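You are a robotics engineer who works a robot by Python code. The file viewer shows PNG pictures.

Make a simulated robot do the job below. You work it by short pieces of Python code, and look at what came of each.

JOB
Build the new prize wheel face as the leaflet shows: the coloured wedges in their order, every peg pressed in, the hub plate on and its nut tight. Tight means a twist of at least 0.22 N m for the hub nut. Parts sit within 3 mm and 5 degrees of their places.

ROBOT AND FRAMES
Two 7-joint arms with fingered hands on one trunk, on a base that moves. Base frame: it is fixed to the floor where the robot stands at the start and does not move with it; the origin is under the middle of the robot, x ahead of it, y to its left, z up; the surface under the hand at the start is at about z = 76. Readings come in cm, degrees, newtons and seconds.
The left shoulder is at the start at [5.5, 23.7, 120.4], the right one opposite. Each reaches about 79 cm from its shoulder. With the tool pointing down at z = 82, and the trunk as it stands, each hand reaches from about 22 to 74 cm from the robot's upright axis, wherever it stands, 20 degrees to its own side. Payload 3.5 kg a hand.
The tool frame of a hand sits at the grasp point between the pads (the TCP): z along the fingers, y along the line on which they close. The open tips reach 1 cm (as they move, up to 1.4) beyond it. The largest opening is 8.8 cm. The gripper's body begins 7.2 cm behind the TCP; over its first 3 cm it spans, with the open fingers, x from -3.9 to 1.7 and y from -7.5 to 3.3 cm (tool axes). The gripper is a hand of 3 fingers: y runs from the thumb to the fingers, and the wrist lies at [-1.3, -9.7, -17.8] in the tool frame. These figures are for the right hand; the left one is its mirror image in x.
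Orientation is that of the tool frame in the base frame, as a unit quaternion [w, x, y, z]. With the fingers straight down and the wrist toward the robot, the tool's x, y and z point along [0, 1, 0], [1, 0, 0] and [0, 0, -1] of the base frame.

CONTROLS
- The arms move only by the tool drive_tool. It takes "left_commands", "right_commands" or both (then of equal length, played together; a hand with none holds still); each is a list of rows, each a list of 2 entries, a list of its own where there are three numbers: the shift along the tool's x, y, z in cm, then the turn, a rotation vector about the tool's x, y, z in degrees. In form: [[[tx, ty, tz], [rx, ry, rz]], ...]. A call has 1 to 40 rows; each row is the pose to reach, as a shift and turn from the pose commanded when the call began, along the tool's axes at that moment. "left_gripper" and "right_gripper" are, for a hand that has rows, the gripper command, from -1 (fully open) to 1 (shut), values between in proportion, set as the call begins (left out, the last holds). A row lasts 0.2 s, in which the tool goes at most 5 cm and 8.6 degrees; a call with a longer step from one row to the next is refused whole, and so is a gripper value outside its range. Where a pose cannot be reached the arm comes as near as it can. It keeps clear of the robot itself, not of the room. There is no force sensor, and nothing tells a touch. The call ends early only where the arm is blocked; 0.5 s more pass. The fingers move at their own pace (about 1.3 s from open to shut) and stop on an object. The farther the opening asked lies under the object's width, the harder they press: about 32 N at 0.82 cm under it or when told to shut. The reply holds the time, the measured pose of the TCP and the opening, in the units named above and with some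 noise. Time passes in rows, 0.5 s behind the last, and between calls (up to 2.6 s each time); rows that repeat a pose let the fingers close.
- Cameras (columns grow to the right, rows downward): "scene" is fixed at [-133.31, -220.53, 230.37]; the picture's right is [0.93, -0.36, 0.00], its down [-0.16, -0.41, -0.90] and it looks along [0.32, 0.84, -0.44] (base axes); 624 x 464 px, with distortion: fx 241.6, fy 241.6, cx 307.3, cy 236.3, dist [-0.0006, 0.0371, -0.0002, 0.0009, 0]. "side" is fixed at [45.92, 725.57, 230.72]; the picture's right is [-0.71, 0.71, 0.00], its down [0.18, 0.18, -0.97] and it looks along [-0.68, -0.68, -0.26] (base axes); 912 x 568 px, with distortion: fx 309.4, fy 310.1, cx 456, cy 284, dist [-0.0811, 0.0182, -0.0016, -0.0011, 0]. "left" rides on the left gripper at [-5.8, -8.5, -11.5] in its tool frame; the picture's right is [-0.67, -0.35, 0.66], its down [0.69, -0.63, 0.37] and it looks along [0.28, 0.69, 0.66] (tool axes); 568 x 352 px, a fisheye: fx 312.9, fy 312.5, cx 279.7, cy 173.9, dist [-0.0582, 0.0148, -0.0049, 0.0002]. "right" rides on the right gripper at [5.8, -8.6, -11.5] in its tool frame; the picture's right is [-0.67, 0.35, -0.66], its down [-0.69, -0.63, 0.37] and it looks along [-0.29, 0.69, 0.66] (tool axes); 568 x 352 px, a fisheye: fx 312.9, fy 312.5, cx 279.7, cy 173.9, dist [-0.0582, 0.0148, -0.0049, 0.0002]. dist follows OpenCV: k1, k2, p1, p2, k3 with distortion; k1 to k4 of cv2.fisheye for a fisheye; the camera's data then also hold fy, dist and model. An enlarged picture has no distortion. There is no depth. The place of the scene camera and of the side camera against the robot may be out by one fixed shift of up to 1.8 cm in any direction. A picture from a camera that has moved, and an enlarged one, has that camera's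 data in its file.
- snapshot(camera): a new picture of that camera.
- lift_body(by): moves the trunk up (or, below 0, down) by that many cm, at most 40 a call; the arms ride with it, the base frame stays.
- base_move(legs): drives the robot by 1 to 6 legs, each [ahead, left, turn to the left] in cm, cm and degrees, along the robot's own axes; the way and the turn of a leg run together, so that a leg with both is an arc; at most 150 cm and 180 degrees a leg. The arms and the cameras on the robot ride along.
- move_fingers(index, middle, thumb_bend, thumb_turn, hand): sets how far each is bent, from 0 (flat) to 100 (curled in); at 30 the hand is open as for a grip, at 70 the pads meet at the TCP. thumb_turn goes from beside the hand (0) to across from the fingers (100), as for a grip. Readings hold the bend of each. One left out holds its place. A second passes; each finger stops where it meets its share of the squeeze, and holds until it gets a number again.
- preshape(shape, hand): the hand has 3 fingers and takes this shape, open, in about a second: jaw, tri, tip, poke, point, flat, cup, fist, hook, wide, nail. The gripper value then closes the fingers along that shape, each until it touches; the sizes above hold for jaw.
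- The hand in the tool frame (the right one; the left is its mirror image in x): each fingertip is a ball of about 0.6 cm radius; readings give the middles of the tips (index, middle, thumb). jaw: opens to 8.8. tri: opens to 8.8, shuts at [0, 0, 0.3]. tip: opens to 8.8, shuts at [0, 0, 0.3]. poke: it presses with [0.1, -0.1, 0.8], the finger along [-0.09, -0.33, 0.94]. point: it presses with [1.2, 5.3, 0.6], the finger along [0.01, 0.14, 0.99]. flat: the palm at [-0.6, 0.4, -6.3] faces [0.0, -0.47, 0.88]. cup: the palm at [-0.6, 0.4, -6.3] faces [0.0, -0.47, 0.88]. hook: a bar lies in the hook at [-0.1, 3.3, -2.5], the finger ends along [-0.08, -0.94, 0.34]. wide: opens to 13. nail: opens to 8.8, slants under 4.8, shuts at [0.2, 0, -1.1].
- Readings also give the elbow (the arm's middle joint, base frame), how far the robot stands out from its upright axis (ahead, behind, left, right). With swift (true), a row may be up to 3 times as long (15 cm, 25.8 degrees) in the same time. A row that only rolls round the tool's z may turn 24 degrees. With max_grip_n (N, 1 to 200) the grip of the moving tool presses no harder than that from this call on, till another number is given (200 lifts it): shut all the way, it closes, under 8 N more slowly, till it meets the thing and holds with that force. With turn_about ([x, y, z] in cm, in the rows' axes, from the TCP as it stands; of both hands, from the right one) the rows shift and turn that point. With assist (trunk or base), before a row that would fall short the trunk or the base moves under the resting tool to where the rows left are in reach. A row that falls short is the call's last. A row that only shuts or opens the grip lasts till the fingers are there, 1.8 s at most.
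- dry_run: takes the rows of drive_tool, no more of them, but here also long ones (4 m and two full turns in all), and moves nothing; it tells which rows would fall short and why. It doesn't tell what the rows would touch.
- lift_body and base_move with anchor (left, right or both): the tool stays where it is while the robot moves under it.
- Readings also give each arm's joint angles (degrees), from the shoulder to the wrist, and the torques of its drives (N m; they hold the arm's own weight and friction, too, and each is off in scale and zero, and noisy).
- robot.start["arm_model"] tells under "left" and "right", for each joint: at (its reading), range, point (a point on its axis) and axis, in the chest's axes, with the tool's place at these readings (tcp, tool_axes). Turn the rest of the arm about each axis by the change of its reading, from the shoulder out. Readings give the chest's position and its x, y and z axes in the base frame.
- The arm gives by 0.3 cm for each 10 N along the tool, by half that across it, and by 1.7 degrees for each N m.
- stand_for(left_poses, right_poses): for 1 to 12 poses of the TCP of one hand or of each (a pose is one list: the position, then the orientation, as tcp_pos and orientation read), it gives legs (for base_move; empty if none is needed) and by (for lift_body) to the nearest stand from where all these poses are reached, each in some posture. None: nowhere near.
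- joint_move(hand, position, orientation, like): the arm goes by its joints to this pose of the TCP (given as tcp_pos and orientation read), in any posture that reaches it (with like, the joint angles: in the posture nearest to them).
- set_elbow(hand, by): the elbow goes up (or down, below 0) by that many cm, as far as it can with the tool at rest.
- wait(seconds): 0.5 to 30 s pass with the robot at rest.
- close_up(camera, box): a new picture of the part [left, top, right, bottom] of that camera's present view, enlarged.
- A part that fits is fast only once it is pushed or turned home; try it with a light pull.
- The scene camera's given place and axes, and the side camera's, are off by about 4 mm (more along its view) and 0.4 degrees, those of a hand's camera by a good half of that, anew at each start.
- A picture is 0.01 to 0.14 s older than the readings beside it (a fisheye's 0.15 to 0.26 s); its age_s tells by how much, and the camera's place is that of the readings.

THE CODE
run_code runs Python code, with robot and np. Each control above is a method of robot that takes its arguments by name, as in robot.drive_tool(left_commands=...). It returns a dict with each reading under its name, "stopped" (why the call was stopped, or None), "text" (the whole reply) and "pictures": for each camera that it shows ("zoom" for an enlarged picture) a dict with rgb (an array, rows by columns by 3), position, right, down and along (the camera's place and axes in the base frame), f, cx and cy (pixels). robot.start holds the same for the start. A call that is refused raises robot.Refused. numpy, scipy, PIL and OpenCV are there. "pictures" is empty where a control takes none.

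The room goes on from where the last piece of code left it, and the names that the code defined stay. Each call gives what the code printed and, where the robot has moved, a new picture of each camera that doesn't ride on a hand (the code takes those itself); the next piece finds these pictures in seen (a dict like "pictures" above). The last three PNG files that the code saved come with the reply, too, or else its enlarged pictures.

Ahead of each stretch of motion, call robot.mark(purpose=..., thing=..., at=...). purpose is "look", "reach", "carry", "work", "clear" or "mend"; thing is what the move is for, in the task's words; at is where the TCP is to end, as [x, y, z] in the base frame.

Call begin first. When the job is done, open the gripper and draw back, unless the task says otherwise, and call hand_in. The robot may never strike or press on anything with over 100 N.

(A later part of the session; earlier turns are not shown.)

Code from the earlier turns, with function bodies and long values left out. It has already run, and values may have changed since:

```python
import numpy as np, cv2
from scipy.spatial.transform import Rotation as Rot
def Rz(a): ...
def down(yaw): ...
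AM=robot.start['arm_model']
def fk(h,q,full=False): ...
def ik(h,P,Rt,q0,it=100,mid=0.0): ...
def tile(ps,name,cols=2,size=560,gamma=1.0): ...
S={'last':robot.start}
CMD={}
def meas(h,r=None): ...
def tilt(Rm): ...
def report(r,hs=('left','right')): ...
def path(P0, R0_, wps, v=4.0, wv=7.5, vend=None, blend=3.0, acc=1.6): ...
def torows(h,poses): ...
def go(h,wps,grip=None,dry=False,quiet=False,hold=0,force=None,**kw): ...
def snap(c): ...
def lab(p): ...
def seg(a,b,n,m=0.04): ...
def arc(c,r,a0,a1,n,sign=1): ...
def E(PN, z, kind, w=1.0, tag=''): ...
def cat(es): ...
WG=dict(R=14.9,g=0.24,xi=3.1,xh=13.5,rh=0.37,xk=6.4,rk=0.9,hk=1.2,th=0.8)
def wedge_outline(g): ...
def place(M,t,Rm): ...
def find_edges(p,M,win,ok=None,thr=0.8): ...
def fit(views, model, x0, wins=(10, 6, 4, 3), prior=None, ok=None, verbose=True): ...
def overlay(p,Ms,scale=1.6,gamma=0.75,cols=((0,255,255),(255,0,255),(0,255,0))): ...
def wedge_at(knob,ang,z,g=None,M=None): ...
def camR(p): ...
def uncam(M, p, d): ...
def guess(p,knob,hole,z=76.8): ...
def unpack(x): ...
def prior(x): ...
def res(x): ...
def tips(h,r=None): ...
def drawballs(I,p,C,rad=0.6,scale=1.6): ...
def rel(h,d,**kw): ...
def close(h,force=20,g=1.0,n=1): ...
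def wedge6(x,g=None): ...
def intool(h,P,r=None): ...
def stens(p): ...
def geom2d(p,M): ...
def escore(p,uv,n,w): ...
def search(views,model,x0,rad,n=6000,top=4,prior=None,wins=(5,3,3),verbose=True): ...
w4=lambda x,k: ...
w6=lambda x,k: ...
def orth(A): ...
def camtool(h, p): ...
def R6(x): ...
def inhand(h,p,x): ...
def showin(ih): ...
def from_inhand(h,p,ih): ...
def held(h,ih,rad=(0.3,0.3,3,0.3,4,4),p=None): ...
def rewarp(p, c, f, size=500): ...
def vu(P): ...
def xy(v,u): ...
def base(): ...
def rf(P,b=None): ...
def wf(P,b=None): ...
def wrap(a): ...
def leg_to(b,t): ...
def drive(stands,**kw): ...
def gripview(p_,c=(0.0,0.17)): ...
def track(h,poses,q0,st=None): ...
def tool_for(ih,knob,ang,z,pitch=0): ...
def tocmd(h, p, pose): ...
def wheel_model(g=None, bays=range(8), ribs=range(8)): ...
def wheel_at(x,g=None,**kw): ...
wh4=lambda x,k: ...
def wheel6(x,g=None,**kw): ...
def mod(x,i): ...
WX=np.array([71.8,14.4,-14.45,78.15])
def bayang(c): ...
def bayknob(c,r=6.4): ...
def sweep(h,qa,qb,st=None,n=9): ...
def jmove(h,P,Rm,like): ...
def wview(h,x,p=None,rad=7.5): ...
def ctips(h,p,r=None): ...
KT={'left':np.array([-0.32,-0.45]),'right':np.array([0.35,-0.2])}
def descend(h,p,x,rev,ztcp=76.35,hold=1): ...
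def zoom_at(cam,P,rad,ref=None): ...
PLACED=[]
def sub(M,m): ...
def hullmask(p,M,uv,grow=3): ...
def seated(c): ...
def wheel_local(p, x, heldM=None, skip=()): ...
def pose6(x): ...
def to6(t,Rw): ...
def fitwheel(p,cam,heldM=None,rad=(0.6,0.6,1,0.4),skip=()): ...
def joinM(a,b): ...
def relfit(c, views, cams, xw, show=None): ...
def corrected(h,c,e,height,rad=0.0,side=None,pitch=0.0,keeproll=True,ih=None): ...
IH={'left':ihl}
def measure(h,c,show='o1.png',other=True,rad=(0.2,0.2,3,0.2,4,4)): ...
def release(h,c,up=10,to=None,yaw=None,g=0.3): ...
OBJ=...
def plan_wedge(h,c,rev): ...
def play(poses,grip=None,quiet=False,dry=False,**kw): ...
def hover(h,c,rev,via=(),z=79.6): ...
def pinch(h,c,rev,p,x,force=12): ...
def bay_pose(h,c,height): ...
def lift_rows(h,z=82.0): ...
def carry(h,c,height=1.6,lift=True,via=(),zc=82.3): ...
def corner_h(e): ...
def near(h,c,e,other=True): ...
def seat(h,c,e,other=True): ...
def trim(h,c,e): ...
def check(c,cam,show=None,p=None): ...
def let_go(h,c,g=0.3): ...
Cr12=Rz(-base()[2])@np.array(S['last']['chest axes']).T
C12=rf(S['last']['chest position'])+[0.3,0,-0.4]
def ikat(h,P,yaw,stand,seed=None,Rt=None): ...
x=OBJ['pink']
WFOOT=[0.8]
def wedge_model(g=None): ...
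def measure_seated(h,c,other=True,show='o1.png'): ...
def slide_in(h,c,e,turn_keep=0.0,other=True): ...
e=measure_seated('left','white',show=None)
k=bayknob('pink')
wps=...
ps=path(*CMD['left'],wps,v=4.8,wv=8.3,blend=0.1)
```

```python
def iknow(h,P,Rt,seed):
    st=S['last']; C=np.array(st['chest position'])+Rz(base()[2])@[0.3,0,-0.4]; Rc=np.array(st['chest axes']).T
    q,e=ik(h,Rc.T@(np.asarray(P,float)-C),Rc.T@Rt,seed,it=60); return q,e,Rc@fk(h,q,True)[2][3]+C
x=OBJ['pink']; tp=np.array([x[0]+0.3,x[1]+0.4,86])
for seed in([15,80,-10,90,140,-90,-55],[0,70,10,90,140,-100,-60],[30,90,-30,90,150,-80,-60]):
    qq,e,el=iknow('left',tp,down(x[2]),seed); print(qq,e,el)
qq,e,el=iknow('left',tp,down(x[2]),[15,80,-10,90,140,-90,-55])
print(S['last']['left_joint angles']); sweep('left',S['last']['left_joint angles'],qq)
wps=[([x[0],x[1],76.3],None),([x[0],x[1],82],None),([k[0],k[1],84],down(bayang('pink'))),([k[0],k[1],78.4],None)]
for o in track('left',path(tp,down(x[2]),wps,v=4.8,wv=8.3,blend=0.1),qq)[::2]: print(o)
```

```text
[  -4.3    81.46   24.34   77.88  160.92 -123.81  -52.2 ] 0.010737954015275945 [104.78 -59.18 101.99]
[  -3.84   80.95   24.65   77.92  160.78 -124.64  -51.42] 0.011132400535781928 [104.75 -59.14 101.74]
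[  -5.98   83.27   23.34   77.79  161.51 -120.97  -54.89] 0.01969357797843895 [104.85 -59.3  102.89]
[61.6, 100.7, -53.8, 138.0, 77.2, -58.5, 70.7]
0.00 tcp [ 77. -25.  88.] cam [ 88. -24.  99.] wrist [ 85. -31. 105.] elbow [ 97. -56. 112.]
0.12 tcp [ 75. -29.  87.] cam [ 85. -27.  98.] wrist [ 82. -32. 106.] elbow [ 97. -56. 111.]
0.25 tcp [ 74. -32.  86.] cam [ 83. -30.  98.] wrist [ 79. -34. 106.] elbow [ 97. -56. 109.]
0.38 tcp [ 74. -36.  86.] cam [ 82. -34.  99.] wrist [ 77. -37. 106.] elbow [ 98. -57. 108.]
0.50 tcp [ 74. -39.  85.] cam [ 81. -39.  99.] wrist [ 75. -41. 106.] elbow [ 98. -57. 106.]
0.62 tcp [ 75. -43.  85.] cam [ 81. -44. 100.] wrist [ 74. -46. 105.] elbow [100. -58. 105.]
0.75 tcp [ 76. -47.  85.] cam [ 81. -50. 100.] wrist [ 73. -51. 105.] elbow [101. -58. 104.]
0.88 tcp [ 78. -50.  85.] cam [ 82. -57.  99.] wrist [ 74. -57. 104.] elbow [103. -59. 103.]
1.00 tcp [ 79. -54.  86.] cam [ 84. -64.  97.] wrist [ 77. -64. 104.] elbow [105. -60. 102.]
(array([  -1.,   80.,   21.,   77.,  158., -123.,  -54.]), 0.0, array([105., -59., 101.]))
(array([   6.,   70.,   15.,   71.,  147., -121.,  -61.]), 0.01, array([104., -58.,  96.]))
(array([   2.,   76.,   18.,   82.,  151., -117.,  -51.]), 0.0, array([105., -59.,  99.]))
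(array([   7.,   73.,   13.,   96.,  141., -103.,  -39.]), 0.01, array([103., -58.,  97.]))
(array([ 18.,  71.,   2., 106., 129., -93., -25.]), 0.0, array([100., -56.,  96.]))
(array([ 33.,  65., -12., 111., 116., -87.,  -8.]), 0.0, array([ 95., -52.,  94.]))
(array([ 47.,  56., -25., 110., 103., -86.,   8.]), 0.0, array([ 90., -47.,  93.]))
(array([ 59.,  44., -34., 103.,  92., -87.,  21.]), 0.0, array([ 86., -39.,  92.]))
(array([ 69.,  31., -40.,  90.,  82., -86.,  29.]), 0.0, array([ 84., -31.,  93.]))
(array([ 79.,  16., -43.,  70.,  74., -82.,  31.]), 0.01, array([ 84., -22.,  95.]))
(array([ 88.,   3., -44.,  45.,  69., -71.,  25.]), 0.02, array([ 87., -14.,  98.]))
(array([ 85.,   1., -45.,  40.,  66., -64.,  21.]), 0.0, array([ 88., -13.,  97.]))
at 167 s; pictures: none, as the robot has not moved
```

```python
x=OBJ['pink']; Rt=down(x[2]); tp=np.r_[np.array(x[:2])-(Rt@np.r_[KT['left'],0])[:2],82.5]
qq,e,el=iknow('left',tp,Rt,[3,75,17,75,150,-122,-58]); print(qq,e,el)
r=jmove('left',tp,Rt,qq)
p=snap('left'); q=wview('left',x,p); x=search([q],w4,x,[0.9,0.9,4,0.4],n=10000); print(x); o1=overlay(q,w4(x,0)); o1.save('o1.png')
assert abs(x[3]-77.0)<0.35 and np.hypot(x[0]-78.6,x[1]+54.3)<1.0
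OBJ['pink']=list(x)
p,q,x=pinch('left','pink',0,p,x); print(S['last']['left_joint angles'])
tile([o1,overlay(q,w4(x,0)),gripview(q,(0.05,0.17))],'o1.png',size=500,cols=3)
```

```text
[   0.28   77.68   19.38   75.92  155.64 -122.17  -55.27] 0.001087955268647852 [104.18 -58.63  99.73]
left tcp [ 78.33 -53.82  82.48] yaw 82.9 tilt [0.36 0.21] | meas-cmd [-0.01 -0.01 -0.02] [ 0.21 -0.36  0.29] | w 3.23 elbow [104.2, -58.16, 100.22]
t 169.1 stopped None base [126.77, -8.91, 165.7]
[1.2, 77.6, 18.1, 74.5, 155.6, -122.0, -56.1]
score 167 of 176; fit n [190] median |e| px 0.16 in 1px 0.95
[ 78.52 -54.5   82.86  76.92]
left tcp [ 78.3  -53.98  76.34] yaw 82.2 tilt [-0.11  0.12] | meas-cmd [ 0.12  0.09 -0.  ] [ 0.16 -0.18 -0.41] | w 3.23 elbow [103.79, -57.15, 96.79]
t 170.6 stopped None base [126.76, -8.91, 165.7]
left tcp [ 78.32 -53.98  76.38] yaw 82.2 tilt [-0.11  0.12] | meas-cmd [0.14 0.09 0.04] [ 0.16 -0.18 -0.41] | w 1.53 elbow [103.79, -57.15, 96.79]
t 171.7 stopped None base [126.76, -8.91, 165.7]
[[-0.36, 1.01, -1.0], [0.65, -0.26, -4.01], [-0.15, -1.94, -1.14]]
score 119 of 176; fit n [153] median |e| px 0.18 in 1px 0.96
[ 78.72 -54.3   82.9   76.89]
knob foot [-0.31 -0.3  -0.56] axis in tool [0.01 1.   0.  ] droop 0.2 roll 0.1
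[5.8, 70.3, 14.0, 70.0, 146.7, -120.4, -62.4]
at 172 s; pictures: scene, side, o1.png
```

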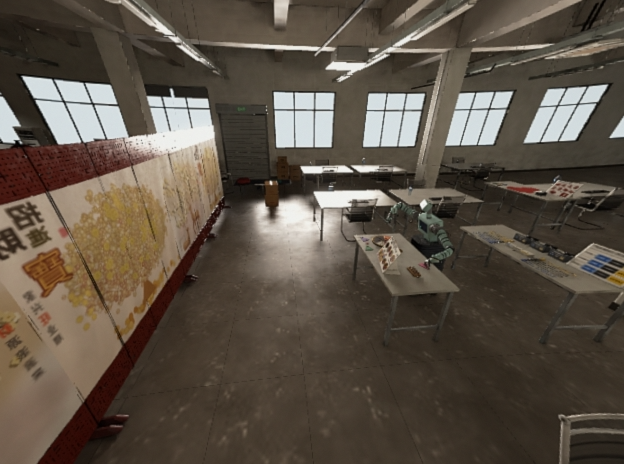

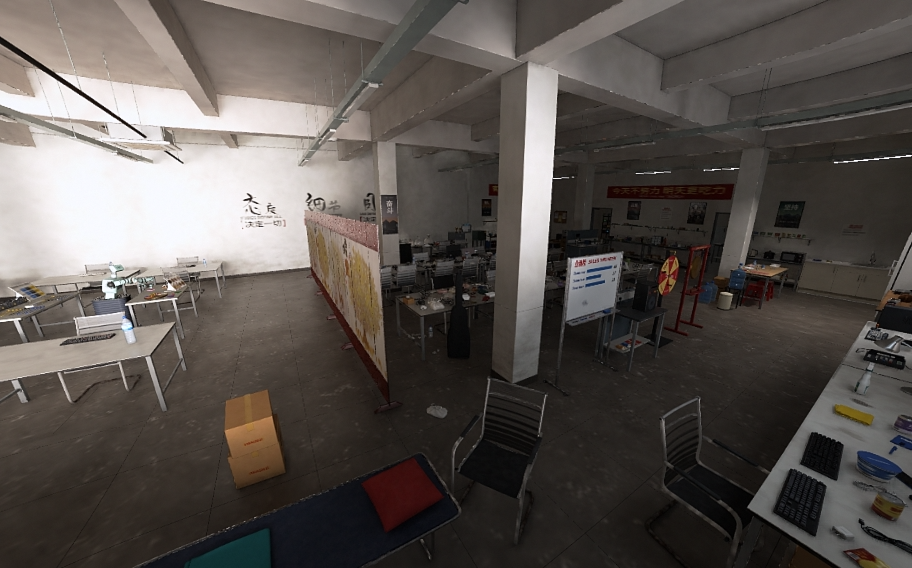

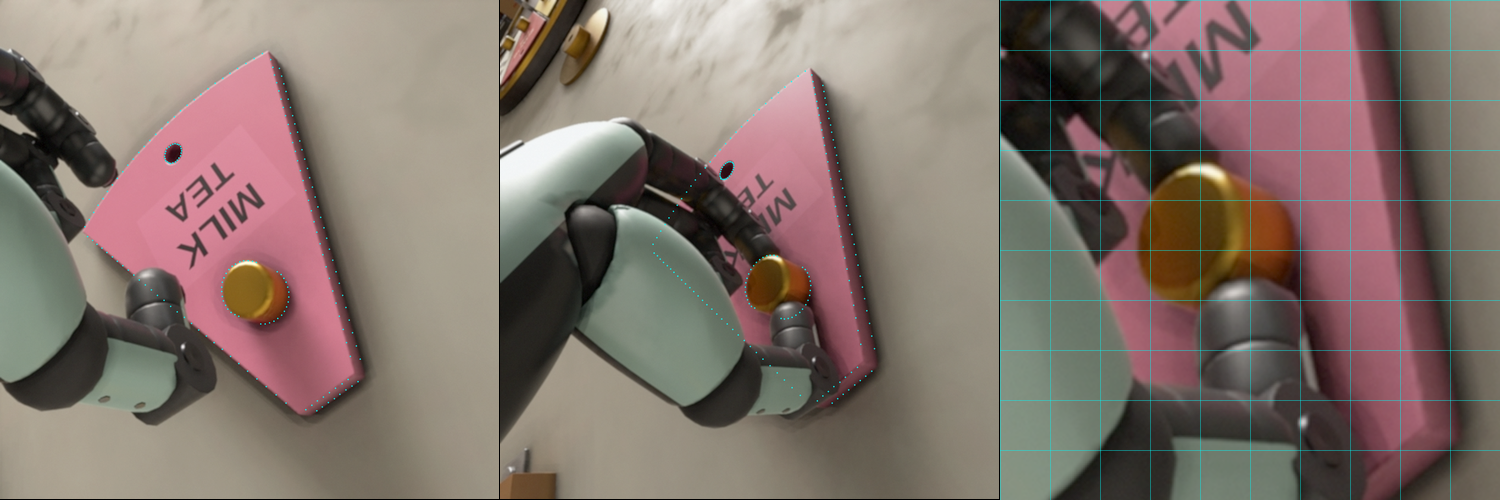

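```python
def bay_pose(h,c,height,pitch=0):
    k=bayknob(c); T,Rt=tool_for(IH[h],k,bayang(c),WX[3]+0.8+height,pitch); P,Rm=meas(h)
    return T+(CMD[h][0]-P),Rt
def carry(h,c,height=1.6,lift=True,via=(),zc=82.3,pitch=0,extra=None):
    T,Rt=bay_pose(h,c,height,pitch); robot.mark(purpose='carry',thing=c+' wedge',at=[float(T[0]),float(T[1]),78.5])
    ps,up=lift_rows(h,zc) if lift else ([],None)
    wps=([(up,None)] if lift else [])+list(via)+[(np.r_[T[:2],zc],Rt),(T,Rt)]
    ps+=path(*(ps[-1] if ps else CMD[h]),wps,v=3.2,wv=6,acc=0.7,vend=0.3,blend=1.5); ps+=[ps[-1]]*4
    mv={h:ps}; mv.update(extra or {})
    r=play(mv,dry=True); assert 'every row' in r['text']
    r=play(mv); print(r[h+'_joint angles']); return r
carry('left','pink',height=1.8,zc=84.5,pitch=-5)
e=measure('left','pink',rad=(0.4,0.4,8,0.4,7,7))
```

```text
38 rows: every row is in reach
left tcp [67.87 19.95 80.24] yaw 120.0 tilt [-2.68  4.26] | meas-cmd [-0.09 -0.01  0.06] [-0.14 -0.01  0.08] | w 1.03 elbow [86.41, -15.71, 95.86]
t 180.2 stopped None base [126.76, -8.91, 165.7]
[80.5, 5.8, -44.1, 52.9, 62.3, -64.7, 24.6]
score 134 of 176; fit n [185] median |e| px 0.31 in 1px 0.76
knob foot [-0.29 -0.37 -0.47] axis in tool [0.02 1.   0.08] droop 4.4 roll 1.8
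score 141 of 176; fit n [188] median |e| px 0.28 in 1px 0.91
fit n [61] median |e| px 0.15 in 1px 0.98
   left wheel [ 72.    14.39 -14.35  78.14  -0.06   0.09] wedge vs seat [ 0.11  0.34  0.63  1.76 -1.87 -0.65]
fit n [235] median |e| px 0.30 in 1px 0.96
   right wheel [ 71.53  14.23 -14.71  78.01  -0.1   -0.05] wedge vs seat [ 0.01  0.32  0.84  1.83 -2.06 -0.59]
JOINT rad 0.014 side 0.334 turn 0.75 height 1.816 roll -1.95 pitch -0.60 | med 0.29 hole off [0.01 0.43 1.89] corner heights [1.7  2.08 1.75 1.82]
at 180 s; pictures: scene, side, o1.png
```

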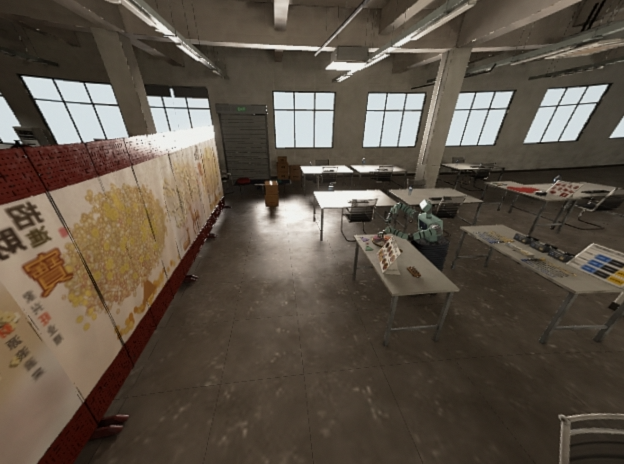

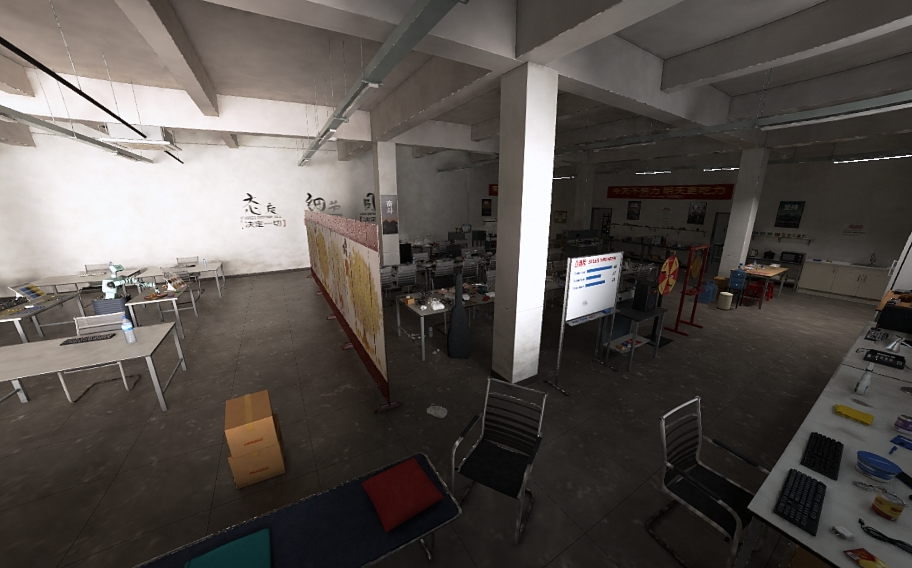

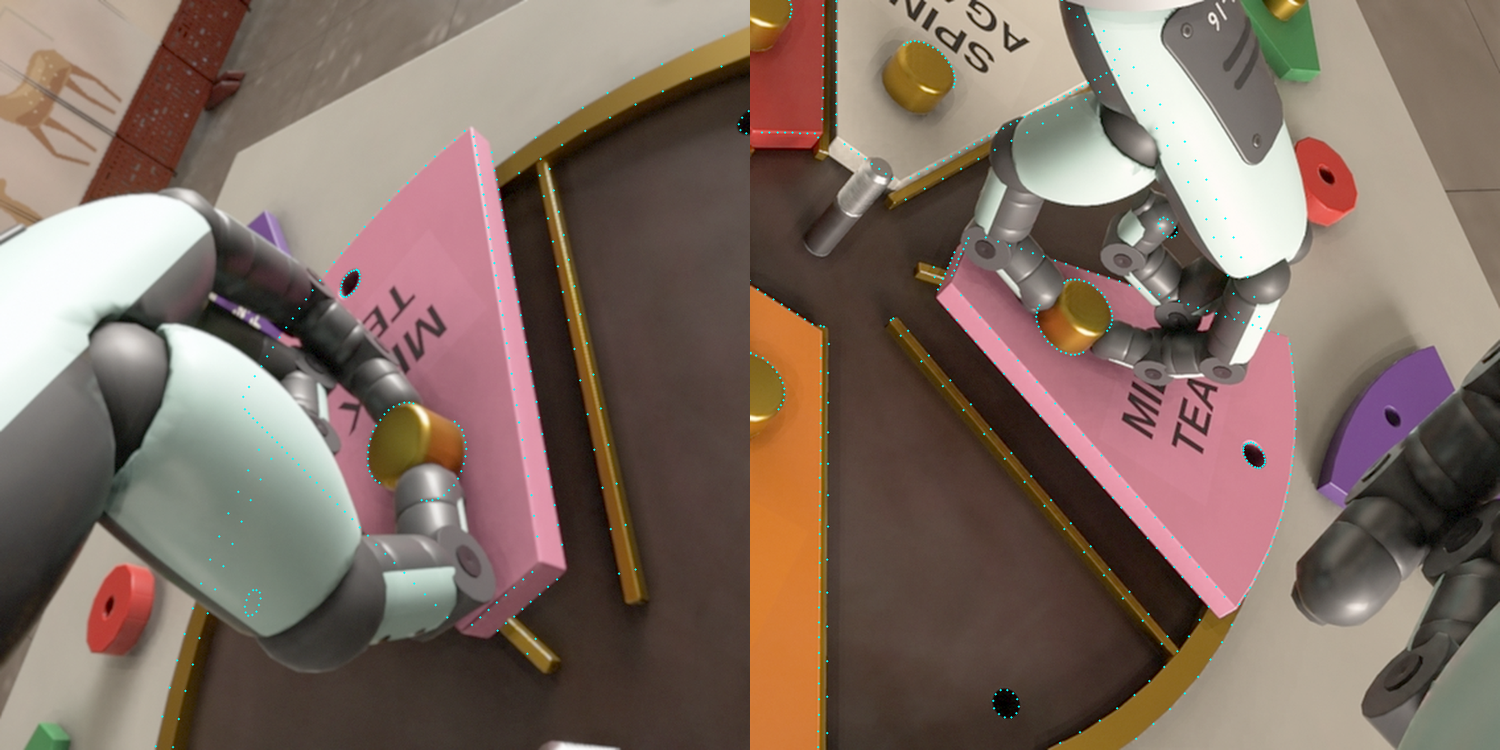

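```python
e=slide_in('left','pink',e,turn_keep=0)
```

```text
left tcp [68.32 20.07 78.35] yaw 119.2 tilt [-2.23  4.04] | meas-cmd [0.03 0.   0.09] [ 0.37  0.05 -0.01] | w 1.08 elbow [87.17, -15.38, 95.16]
t 183.3 stopped None base [126.77, -8.91, 165.7]
score 111 of 152; fit n [174] median |e| px 0.26 in 1px 0.86
knob foot [-0.23 -0.25 -0.38] axis in tool [0.01 1.   0.07] droop 4.0 roll 0.6
score 119 of 152; fit n [182] median |e| px 0.27 in 1px 0.88
fit n [84] median |e| px 0.23 in 1px 0.86
   left wheel [ 72.05  14.61 -14.18  78.13  -0.05   0.03] wedge vs seat [ 0.14  0.07 -1.2  -0.16 -0.64 -0.63]
fit n [205] median |e| px 0.30 in 1px 0.95
   right wheel [ 71.55  14.26 -14.63  78.04  -0.06   0.11] wedge vs seat [-0.01 -0.01 -0.27  0.04  0.1   0.33]
JOINT rad -0.011 side 0.020 turn -0.65 height -0.007 roll -0.44 pitch -0.12 | med 0.33 hole off [-0.01 -0.06  0.01] corner heights [-0.03  0.05 -0.02 -0.01]
at 183 s; pictures: scene, side, o1.png
```

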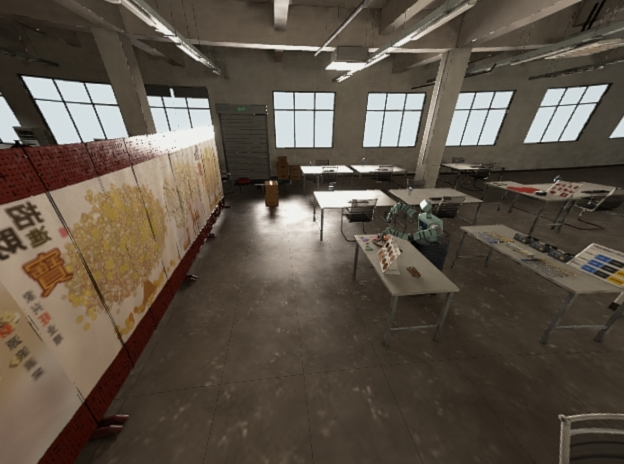

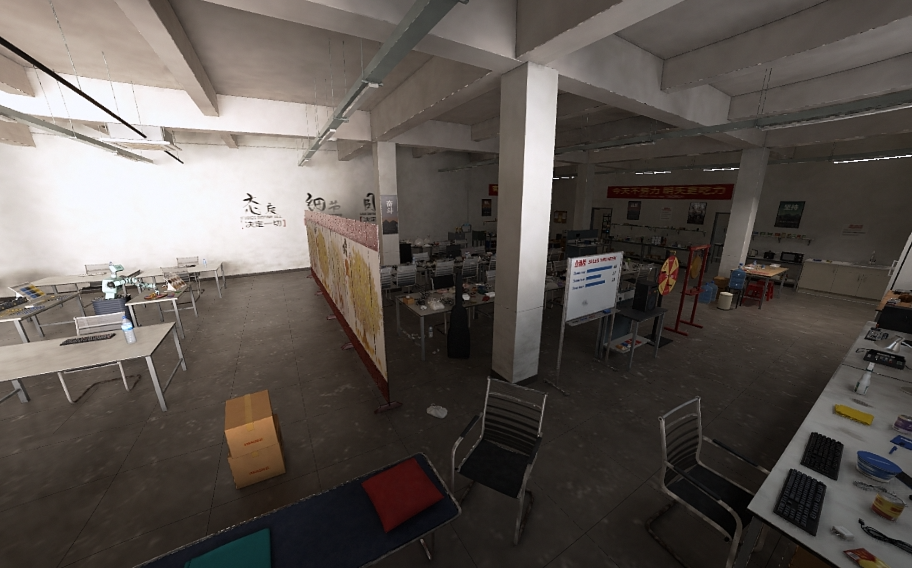

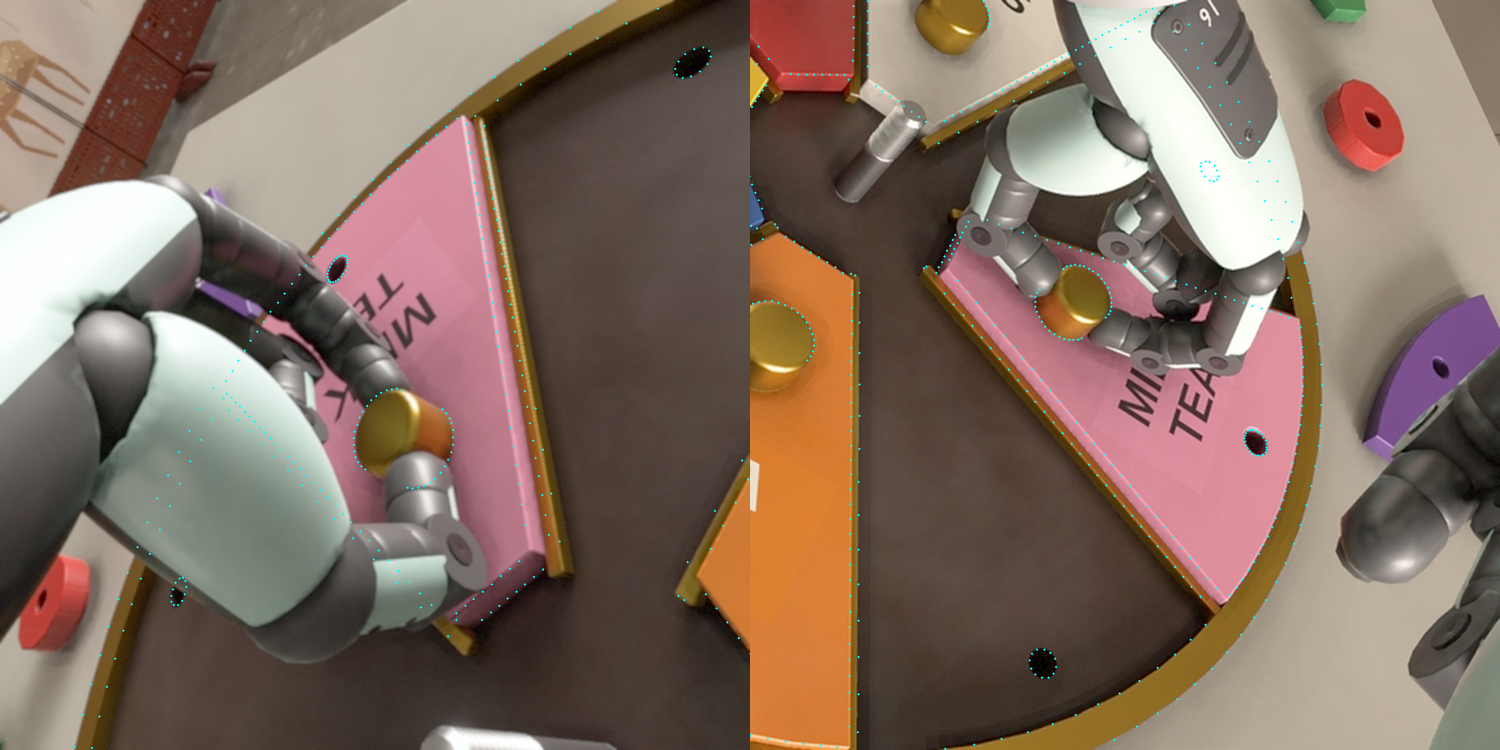

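```python
st_=(42,85,-104)
for n,P,yw in(('Ppick',OBJ['purple'][:2]+[76.4],OBJ['purple'][2]),('Pplace',np.r_[bayknob('purple'),78.4],bayang('purple')),('Gpick',OBJ['green'][:2]+[76.4],OBJ['green'][2])):
    print(n,ikat('left',P,yw,st_),ikat('left',P,yw,(34,85,-104)))
print(ikat('left',np.r_[bayknob('green'),78.4],bayang('green'),(125.5,50,166)))
r=release('left','pink wedge',to=wf([48,10,89]),yaw=base()[2]+5); PLACED.append('pink'); print(r['left_joint angles'])
check('pink','right')
robot.mark(purpose='reach',thing='purple wedge',at=[51.1,34.8,76.35])
r=drive([(123,80,-149),(38,86,-104)]); report(r)
x=OBJ['purple']; k=bayknob('purple')
wps=[([x[0],x[1],85],down(x[2])),([x[0],x[1],76.3],None),([x[0],x[1],82],None),([k[0],k[1],83],down(bayang('purple'))),([k[0],k[1],78.4],None)]
ps=path(*CMD['left'],wps,v=4.8,wv=8.3,blend=0.1); r=play({'left':ps},dry=True)
for o in track('left',ps,S['last']['left_joint angles'])[::3]: print(o)
tile([snap('left'),snap('right')],'o1.png',size=600,gamma=0.7)
```

```text
Ppick (array([ 80.,  36., -72.,  90.,  97., -79.,  80.]), 20.7, array([39., -1., 76.])) (array([ 83.,  46., -80.,  90., 106., -78.,  80.]), 20.2, array([39.,  7., 76.]))
Pplace (array([ 63.,  58., -49.,  90., 125., -79., -34.]), 0.0, array([54., 18., 78.])) (array([ 58.,  65., -44.,  85., 134., -84., -44.]), 0.0, array([54., 26., 78.]))
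Gpick (array([ 84.,  19., -69.,  66.,  61., -83.,  95.]), 0.0, array([64., -3., 76.])) (array([ 79.,  32., -67.,  79.,  61., -83.,  93.]), 0.0, array([64.,  5., 76.]))
(array([ 71.,  44., -50.,  71., 123., -83., -35.]), 0.0, array([59., 12., 78.]))
left tcp [77.64 -6.64 89.14] yaw 170.8 tilt [-0.07  0.09] | meas-cmd [-0.15  0.1   0.14] [0.09 0.07 0.06] | w 3.18 elbow [83.49, -36.28, 96.92]
t 187.7 stopped None base [126.77, -8.91, 165.7]
[69.5, 44.2, -45.4, 128.4, 95.9, -142.4, 136.0]
fit n [338] median |e| px 0.34 in 1px 0.99
score 142 of 146; fit n [157] median |e| px 0.14 in 1px 0.95
pink rad,side,turn,height,roll,pitch [-0.11 -0.15 -0.02  0.15  0.13  0.12]
legs [[-20.58, -55.89, 45.3], [27.69, -82.94, 45.0]]
at v,u [38.98 85.48] heading -103.8 stopped None t 195.1
left tcp [56.53 24.54 88.97] yaw -98.9 tilt [0.02 0.23] | meas-cmd [0. 0. 0.] [0. 0. 0.] | w 3.18 elbow [86.3, 30.52, 96.97]
right tcp [22.15 31.93 96.05] yaw -74.3 tilt [0.1  0.13] | meas-cmd [0. 0. 0.] [0. 0. 0.] | w 3.31 elbow [4.04, 65.63, 113.27]
t 195.1 stopped None base [58.5, 73.51, -103.8]
23 rows: left hand would fall short: row 4, 5, 6, 7, 8 (row 4: the arm would meet the robot's body; short by 2.5 cm and 2.0 degrees; another posture of the arm reaches the last pose; with assist the robot looks for a place from which the rows are in reach)
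(array([  74.,   43.,  -51.,  129.,  100., -146.,  147.]), 0.01, array([85., 29., 98.]))
(array([ 166.,   -3., -137.,  124.,   99.,  -34.,  170.]), 0.37, array([ 56.,  50., 128.]))
(array([ 166.,   -5., -140.,  124.,   94.,  -30.,  170.]), 0.79, array([ 56.,  51., 128.]))
(array([ 106.,   49., -100.,  134.,   73.,  -94.,  143.]), 0.0, array([ 82.,  28., 112.]))
(array([102.,  66., -99., 132.,  59., -62.,  97.]), 0.0, array([ 91.,  30., 112.]))
(array([ 109.,   73., -110.,  120.,   80.,  -28.,   35.]), 0.0, array([ 94.,  32., 115.]))
(array([ 97.,  74., -96., 102., 137., -44., -38.]), 0.0, array([ 95.,  33., 112.]))
(array([ 90.,  68., -90.,  87., 150., -59., -58.]), 0.0, array([ 94.,  31., 108.]))
at 195 s; pictures: scene, side, o1.png
```

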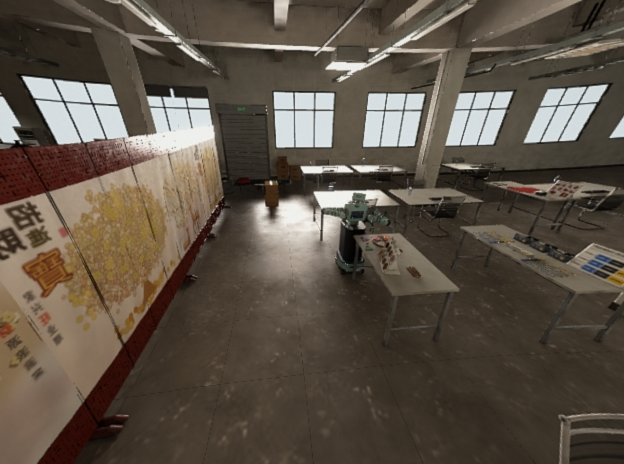

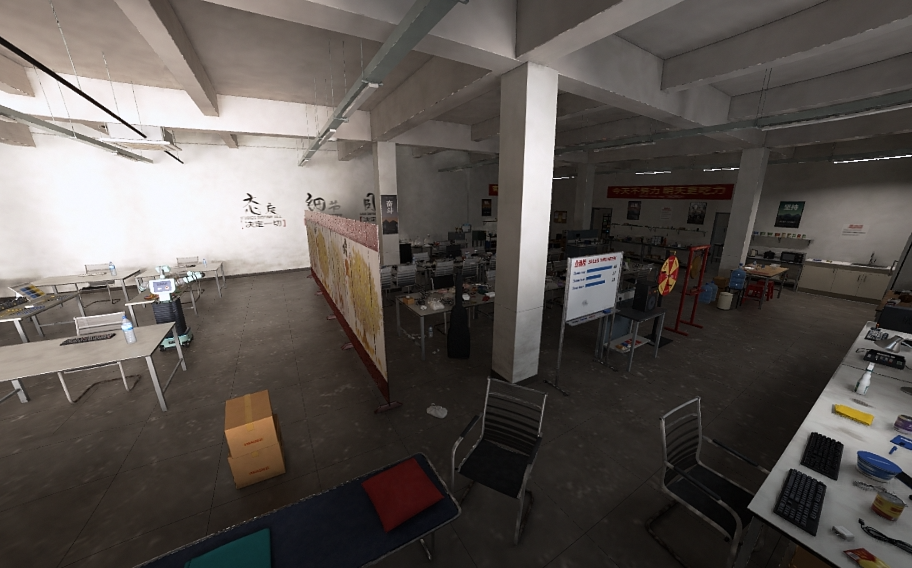

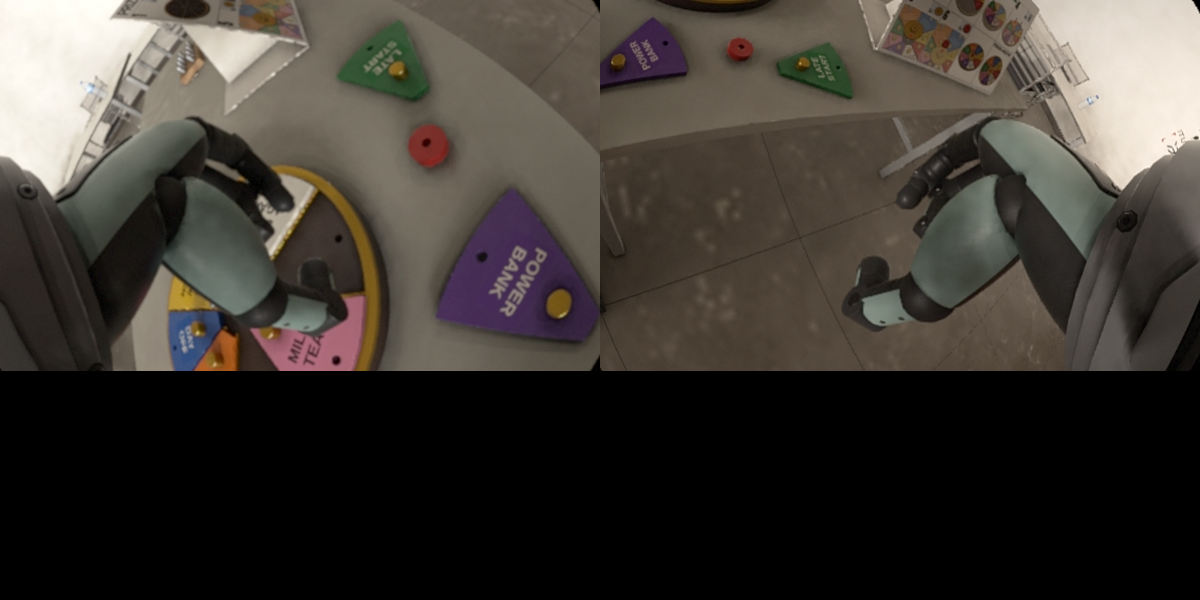

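```python
def ik(h,P,Rt,q0,it=100,mid=0.0):
    m=AM[h]; lo,hi=np.array(m['range']).T; q=np.array(q0,float)
    for k in range(it):
        p,r,pts,axs=fk(h,q,True)
        e=np.r_[P-p,20*Rot.from_matrix(Rt@r.T).as_rotvec()]; n=np.linalg.norm(e)
        if n<0.02: break
        es=e*min(1,6/n); J=np.r_[np.cross(axs,p-pts).T,20*axs.T]; free=np.ones(7,bool)
        for rep in range(3):
            Jf=J*free; dq=np.degrees(Jf.T@np.linalg.solve(Jf@Jf.T+2.0*np.eye(6),es)); dq/=max(1,np.abs(dq).max()/12)
            bad=((q+dq>hi-2)&(dq>0)|(q+dq<lo+2)&(dq<0))&free
            if not bad.any(): break
            free&=~bad
        q=np.clip(q+dq,lo+2,hi-2)
    return q,float(n)
for st_ in((36,91,-104),(30,90,-104),(28,92,-104),(36,93,-104),(28,90,-98)):
    print(st_)
    for n,P,yw in(('Ppick',OBJ['purple'][:2]+[76.4],OBJ['purple'][2]),('Pplace',np.r_[bayknob('purple'),78.4],bayang('purple')),('Gpick',OBJ['green'][:2]+[76.4],OBJ['green'][2])):
        print('  ',n,*ikat('left',P,yw,st_))
```

```text
(36, 91, -104)
   Ppick [  58.   26.  -59.  118.   87. -162.  169.] 0.1 [45.  5. 76.]
   Pplace [ 66.  53. -45.  66. 133. -92. -46.] 0.0 [60. 24. 78.]
   Gpick [ 85.  21. -66.  53.  62. -72.  77.] 0.0 [70.  3. 76.]
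(30, 90, -104)
   Ppick [  73.   45.  -77.  128.   83. -135.  168.] 0.0 [44. 11. 76.]
   Pplace [ 64.  58. -43.  64. 138. -96. -51.] 0.0 [59. 30. 78.]
   Gpick [ 80.  32. -64.  66.  62. -73.  78.] 0.0 [69.  9. 76.]
(28, 92, -104)
   Ppick [  71.   49.  -74.  127.   78. -128.  158.] 0.0 [46. 13. 76.]
   Pplace [  67.   54.  -42.   52.  139. -102.  -55.] 0.0 [61. 32. 78.]
   Gpick [ 80.  32. -63.  60.  63. -69.  71.] 0.0 [71. 11. 76.]
(36, 93, -104)
   Ppick [  78.   34.  -77.  115.   85. -134.  166.] 0.0 [47.  5. 76.]
   Pplace [ 70.  49. -45.  58. 133. -95. -48.] 0.0 [62. 24. 78.]
   Gpick [ 87.  17. -65.  42.  63. -67.  70.] 0.0 [72.  3. 76.]
(28, 90, -98)
   Ppick [  73.   42.  -76.  125.   78. -130.  158.] 0.0 [45.  9. 76.]
   Pplace [  71.   48.  -44.   51.  137. -102.  -54.] 0.0 [62. 25. 78.]
   Gpick [ 83.  24. -65.  57.  63. -69.  70.] 0.0 [70.  4. 76.]
at 195 s; pictures: none, as the robot has not moved
```

```python
for st_ in((22,88,-95),(24,90,-92),(20,86,-92),(18,88,-98)):
    print(st_)
    for n,P,yw in(('Phover',OBJ['purple'][:2]+[82],OBJ['purple'][2]),('Ppick',OBJ['purple'][:2]+[76.4],OBJ['purple'][2]),('Pplace',np.r_[bayknob('purple'),78.4],bayang('purple')),('Gpick',OBJ['green'][:2]+[76.4],OBJ['green'][2])):
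        print('  ',n,*ikat('left',P,yw,st_))
```

```text
(22, 88, -95)
   Phover [  79.   54.  -74.  135.   85. -127.  154.] 0.0 [44. 12. 82.]
   Ppick [  69.   50.  -74.  131.   72. -124.  149.] 0.0 [44. 12. 76.]
   Pplace [  73.   47.  -44.   43.  140. -109.  -59.] 0.0 [62. 28. 78.]
   Gpick [ 80.  30. -64.  64.  63. -68.  67.] 0.0 [69.  6. 76.]
(24, 90, -92)
   Phover [  83.   45.  -74.  126.   85. -125.  150.] 0.0 [46.  8. 82.]
   Ppick [  73.   42.  -74.  122.   72. -122.  145.] 0.0 [46.  8. 76.]
   Pplace [  84.   33.  -44.   20.  136. -112.  -66.] 0.0 [65. 23. 78.]
   Gpick [ 86.  17. -64.  46.  65. -63.  59.] 0.0 [71.  0. 76.]
(20, 86, -92)
   Phover [  78.   55.  -73.  137.   84. -126.  152.] 0.0 [43. 12. 82.]
   Ppick [  68.   51.  -74.  133.   70. -123.  146.] 0.0 [43. 12. 76.]
   Pplace [  74.   46.  -44.   42.  141. -111.  -60.] 0.0 [62. 28. 78.]
   Gpick [ 80.  30. -64.  68.  63. -69.  67.] 0.0 [68.  5. 76.]
(18, 88, -98)
   Phover [  73.   66.  -69.  140.   80. -119.  146.] 0.0 [44. 19. 82.]
   Ppick [  63.   62.  -70.  135.   67. -116.  143.] 0.0 [44. 19. 76.]
   Pplace [  71.   52.  -42.   37.  143. -114.  -63.] 0.0 [61. 36. 78.]
   Gpick [ 76.  40. -61.  71.  65. -68.  66.] 0.0 [69. 14. 76.]
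at 195 s; pictures: none, as the robot has not moved
```

```python
r=drive([(25,88.5,-97)])
x=OBJ['purple']; k=bayknob('purple')
wps=[([x[0],x[1],84],down(x[2])),([x[0],x[1],76.3],None),([x[0],x[1],82],None),([k[0],k[1],83],down(bayang('purple'))),([k[0],k[1],78.4],None)]
ps=path(*CMD['left'],wps,v=4.8,wv=8.3,blend=0.1); r=play({'left':ps},dry=True)
for o in track('left',ps,S['last']['left_joint angles'])[::2]: print(o)
print(vu(CMD['left'][0]))
```

```text
legs [[-3.9, -13.77, 6.8]]
at v,u [24.84 88.81] heading -97.4 stopped None t 197.1
21 rows: every row is in reach
(array([  70.,   44.,  -50.,  130.,   97., -144.,  144.]), 0.01, array([78., 40., 97.]))
(array([  64.,   43.,  -60.,  131.,   88., -147.,  157.]), 0.02, array([79., 42., 93.]))
(array([  64.,   42.,  -57.,  132.,   93., -152.,  160.]), 0.01, array([79., 42., 93.]))
(array([  52.,   46.,  -43.,  132.,   74., -127.,  115.]), 0.0, array([82., 45., 91.]))
(array([  48.,   53.,  -35.,  127.,   71., -102.,   80.]), 0.0, array([86., 47., 92.]))
(array([ 46.,  57., -29., 119.,  79., -86.,  48.]), 0.0, array([88., 48., 93.]))
(array([ 48.,  58., -27., 107.,  95., -80.,  17.]), 0.0, array([88., 48., 94.]))
(array([ 52.,  56., -26.,  92., 112., -87.,  -9.]), 0.01, array([87., 46., 95.]))
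(array([  60.,   52.,  -27.,   74.,  126., -101.,  -29.]), 0.01, array([84., 43., 96.]))
(array([  70.,   47.,  -30.,   53.,  135., -117.,  -44.]), 0.01, array([80., 40., 98.]))
(array([  67.,   44.,  -29.,   49.,  130., -113.,  -51.]), 0.0, array([79., 41., 96.]))
[40.62 42.22]
at 197 s; pictures: scene, side
```

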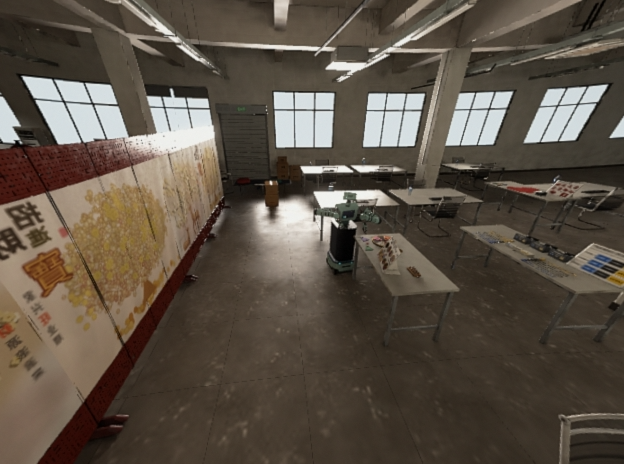

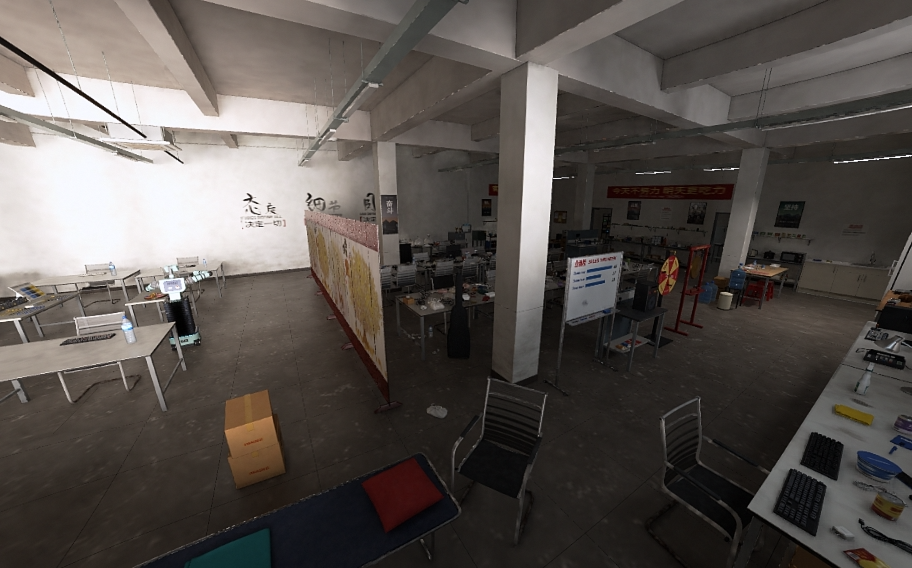

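```python
p,q,x=hover('left','purple',0); o1=overlay(q,w4(x,0)); o1.save('o1.png')
assert abs(x[3]-77.0)<0.35 and np.hypot(x[0]-51.1,x[1]-34.8)<1.0 and S['last']['left_elbow'][2]>89
p,q,x=pinch('left','purple',0,p,x); print(S['last']['left_joint angles'])
tile([o1,overlay(q,w4(x,0)),gripview(q,(0.05,0.17))],'o1.png',size=450,cols=3)
```

```text
left tcp [51.33 34.18 79.62] yaw -80.9 tilt [ 0.12 -0.11] | meas-cmd [-0.16 -0.23  0.02] [-0.11 -0.12 -0.14] | w 3.02 elbow [79.84, 42.05, 95.15]
t 199.3 stopped None base [45.61, 80.16, -97.4]
[65.8, 46.3, -64.2, 130.5, 81.3, -136.6, 152.6]
score 139 of 176; fit n [178] median |e| px 0.19 in 1px 0.86
[ 50.51  35.06 -80.81  76.77]
left tcp [50.96 34.66 76.31] yaw -80.5 tilt [ 0.12 -0.1 ] | meas-cmd [-0.15 -0.19 -0.  ] [-0.21 -0.15  0.01] | w 3.03 elbow [79.42, 42.98, 92.74]
t 200.3 stopped None base [45.61, 80.16, -97.4]
left tcp [50.96 34.65 76.3 ] yaw -80.5 tilt [ 0.12 -0.1 ] | meas-cmd [-0.15 -0.2  -0.01] [-0.21 -0.15  0.01] | w 1.74 elbow [79.42, 42.98, 92.74]
t 201.4 stopped None base [45.61, 80.16, -97.4]
[[-0.28, 0.89, -1.09], [0.71, -0.27, -3.99], [-0.16, -2.17, -1.18]]
score 119 of 176; fit n [171] median |e| px 0.31 in 1px 0.87
[ 50.68  35.08 -80.84  76.91]
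knob foot [-0.26 -0.5  -0.63] axis in tool [-0.01  1.    0.  ] droop 0.0 roll -0.0
[62.1, 44.3, -66.8, 127.9, 73.3, -133.1, 150.4]
at 201 s; pictures: scene, side, o1.png
```

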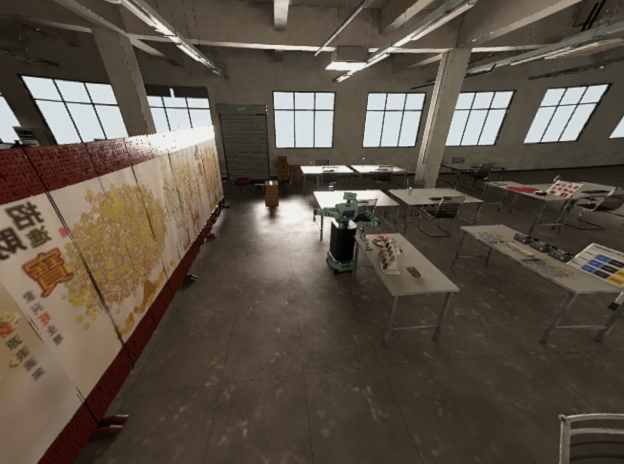

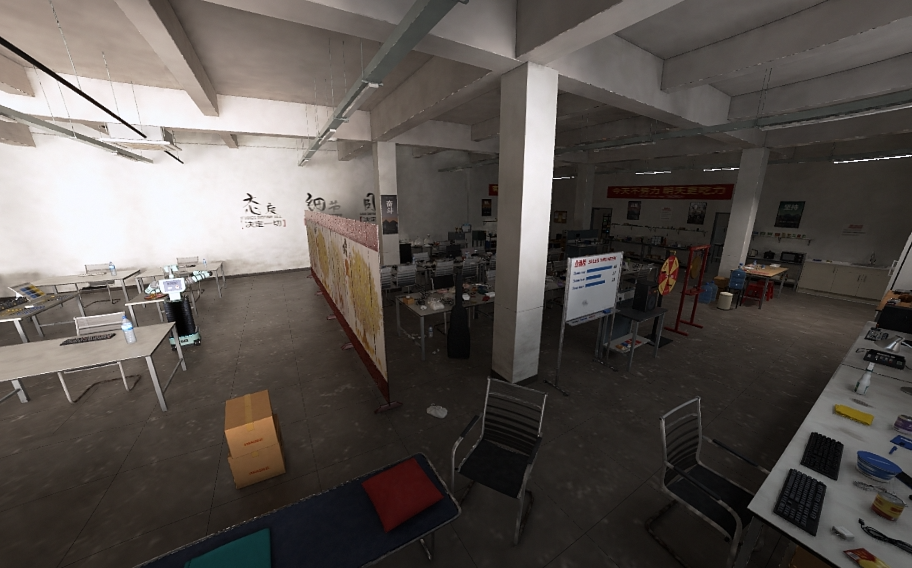

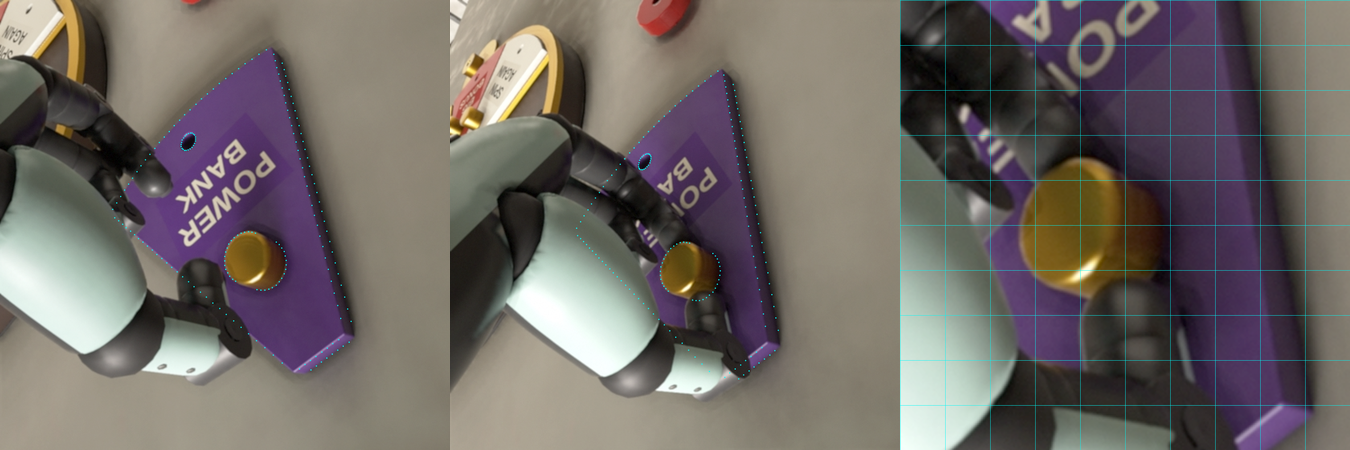

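```python
def lift_rows(h,z=82.0):
    P0=CMD[h][0]; ps=([CMD[h]]*2 if S['last'][h+'_grip_width']>1.45 else [])+path(*CMD[h],[(P0+[0,0,1.2],None)],v=0.7,vend=0.7); return ps,np.r_[P0[:2],z]
carry('left','purple',height=1.9,zc=83,pitch=-5)
e=measure('left','purple',rad=(0.4,0.4,8,0.4,7,7),other=False)
```

```text
34 rows: every row is in reach
left tcp [65.13 15.83 80.3 ] yaw 165.8 tilt [-4.77  1.08] | meas-cmd [-0.02 -0.25  0.02] [-0.19 -0.09 -0.01] | w 1.05 elbow [80.01, 40.72, 98.11]
t 208.6 stopped None base [45.61, 80.16, -97.4]
[69.5, 47.6, -35.4, 47.6, 140.1, -111.5, -53.1]
score 118 of 176; fit n [160] median |e| px 0.49 in 1px 0.92
knob foot [-0.25 -0.46 -0.51] axis in tool [0.04 1.   0.06] droop 3.2 roll 0.1
fit n [160] median |e| px 0.16 in 1px 0.99
   left wheel [ 72.12  14.68 -14.49  78.27  -0.01   0.13] wedge vs seat [ 0.21  0.17  2.5   1.8  -0.28 -1.67]
JOINT rad 0.211 side 0.169 turn 2.51 height 1.800 roll -0.28 pitch -1.66 | med 0.27 hole off [0.2  0.48 2.  ] corner heights [1.98 2.05 1.7  1.71]
at 209 s; pictures: scene, side, o1.png
```

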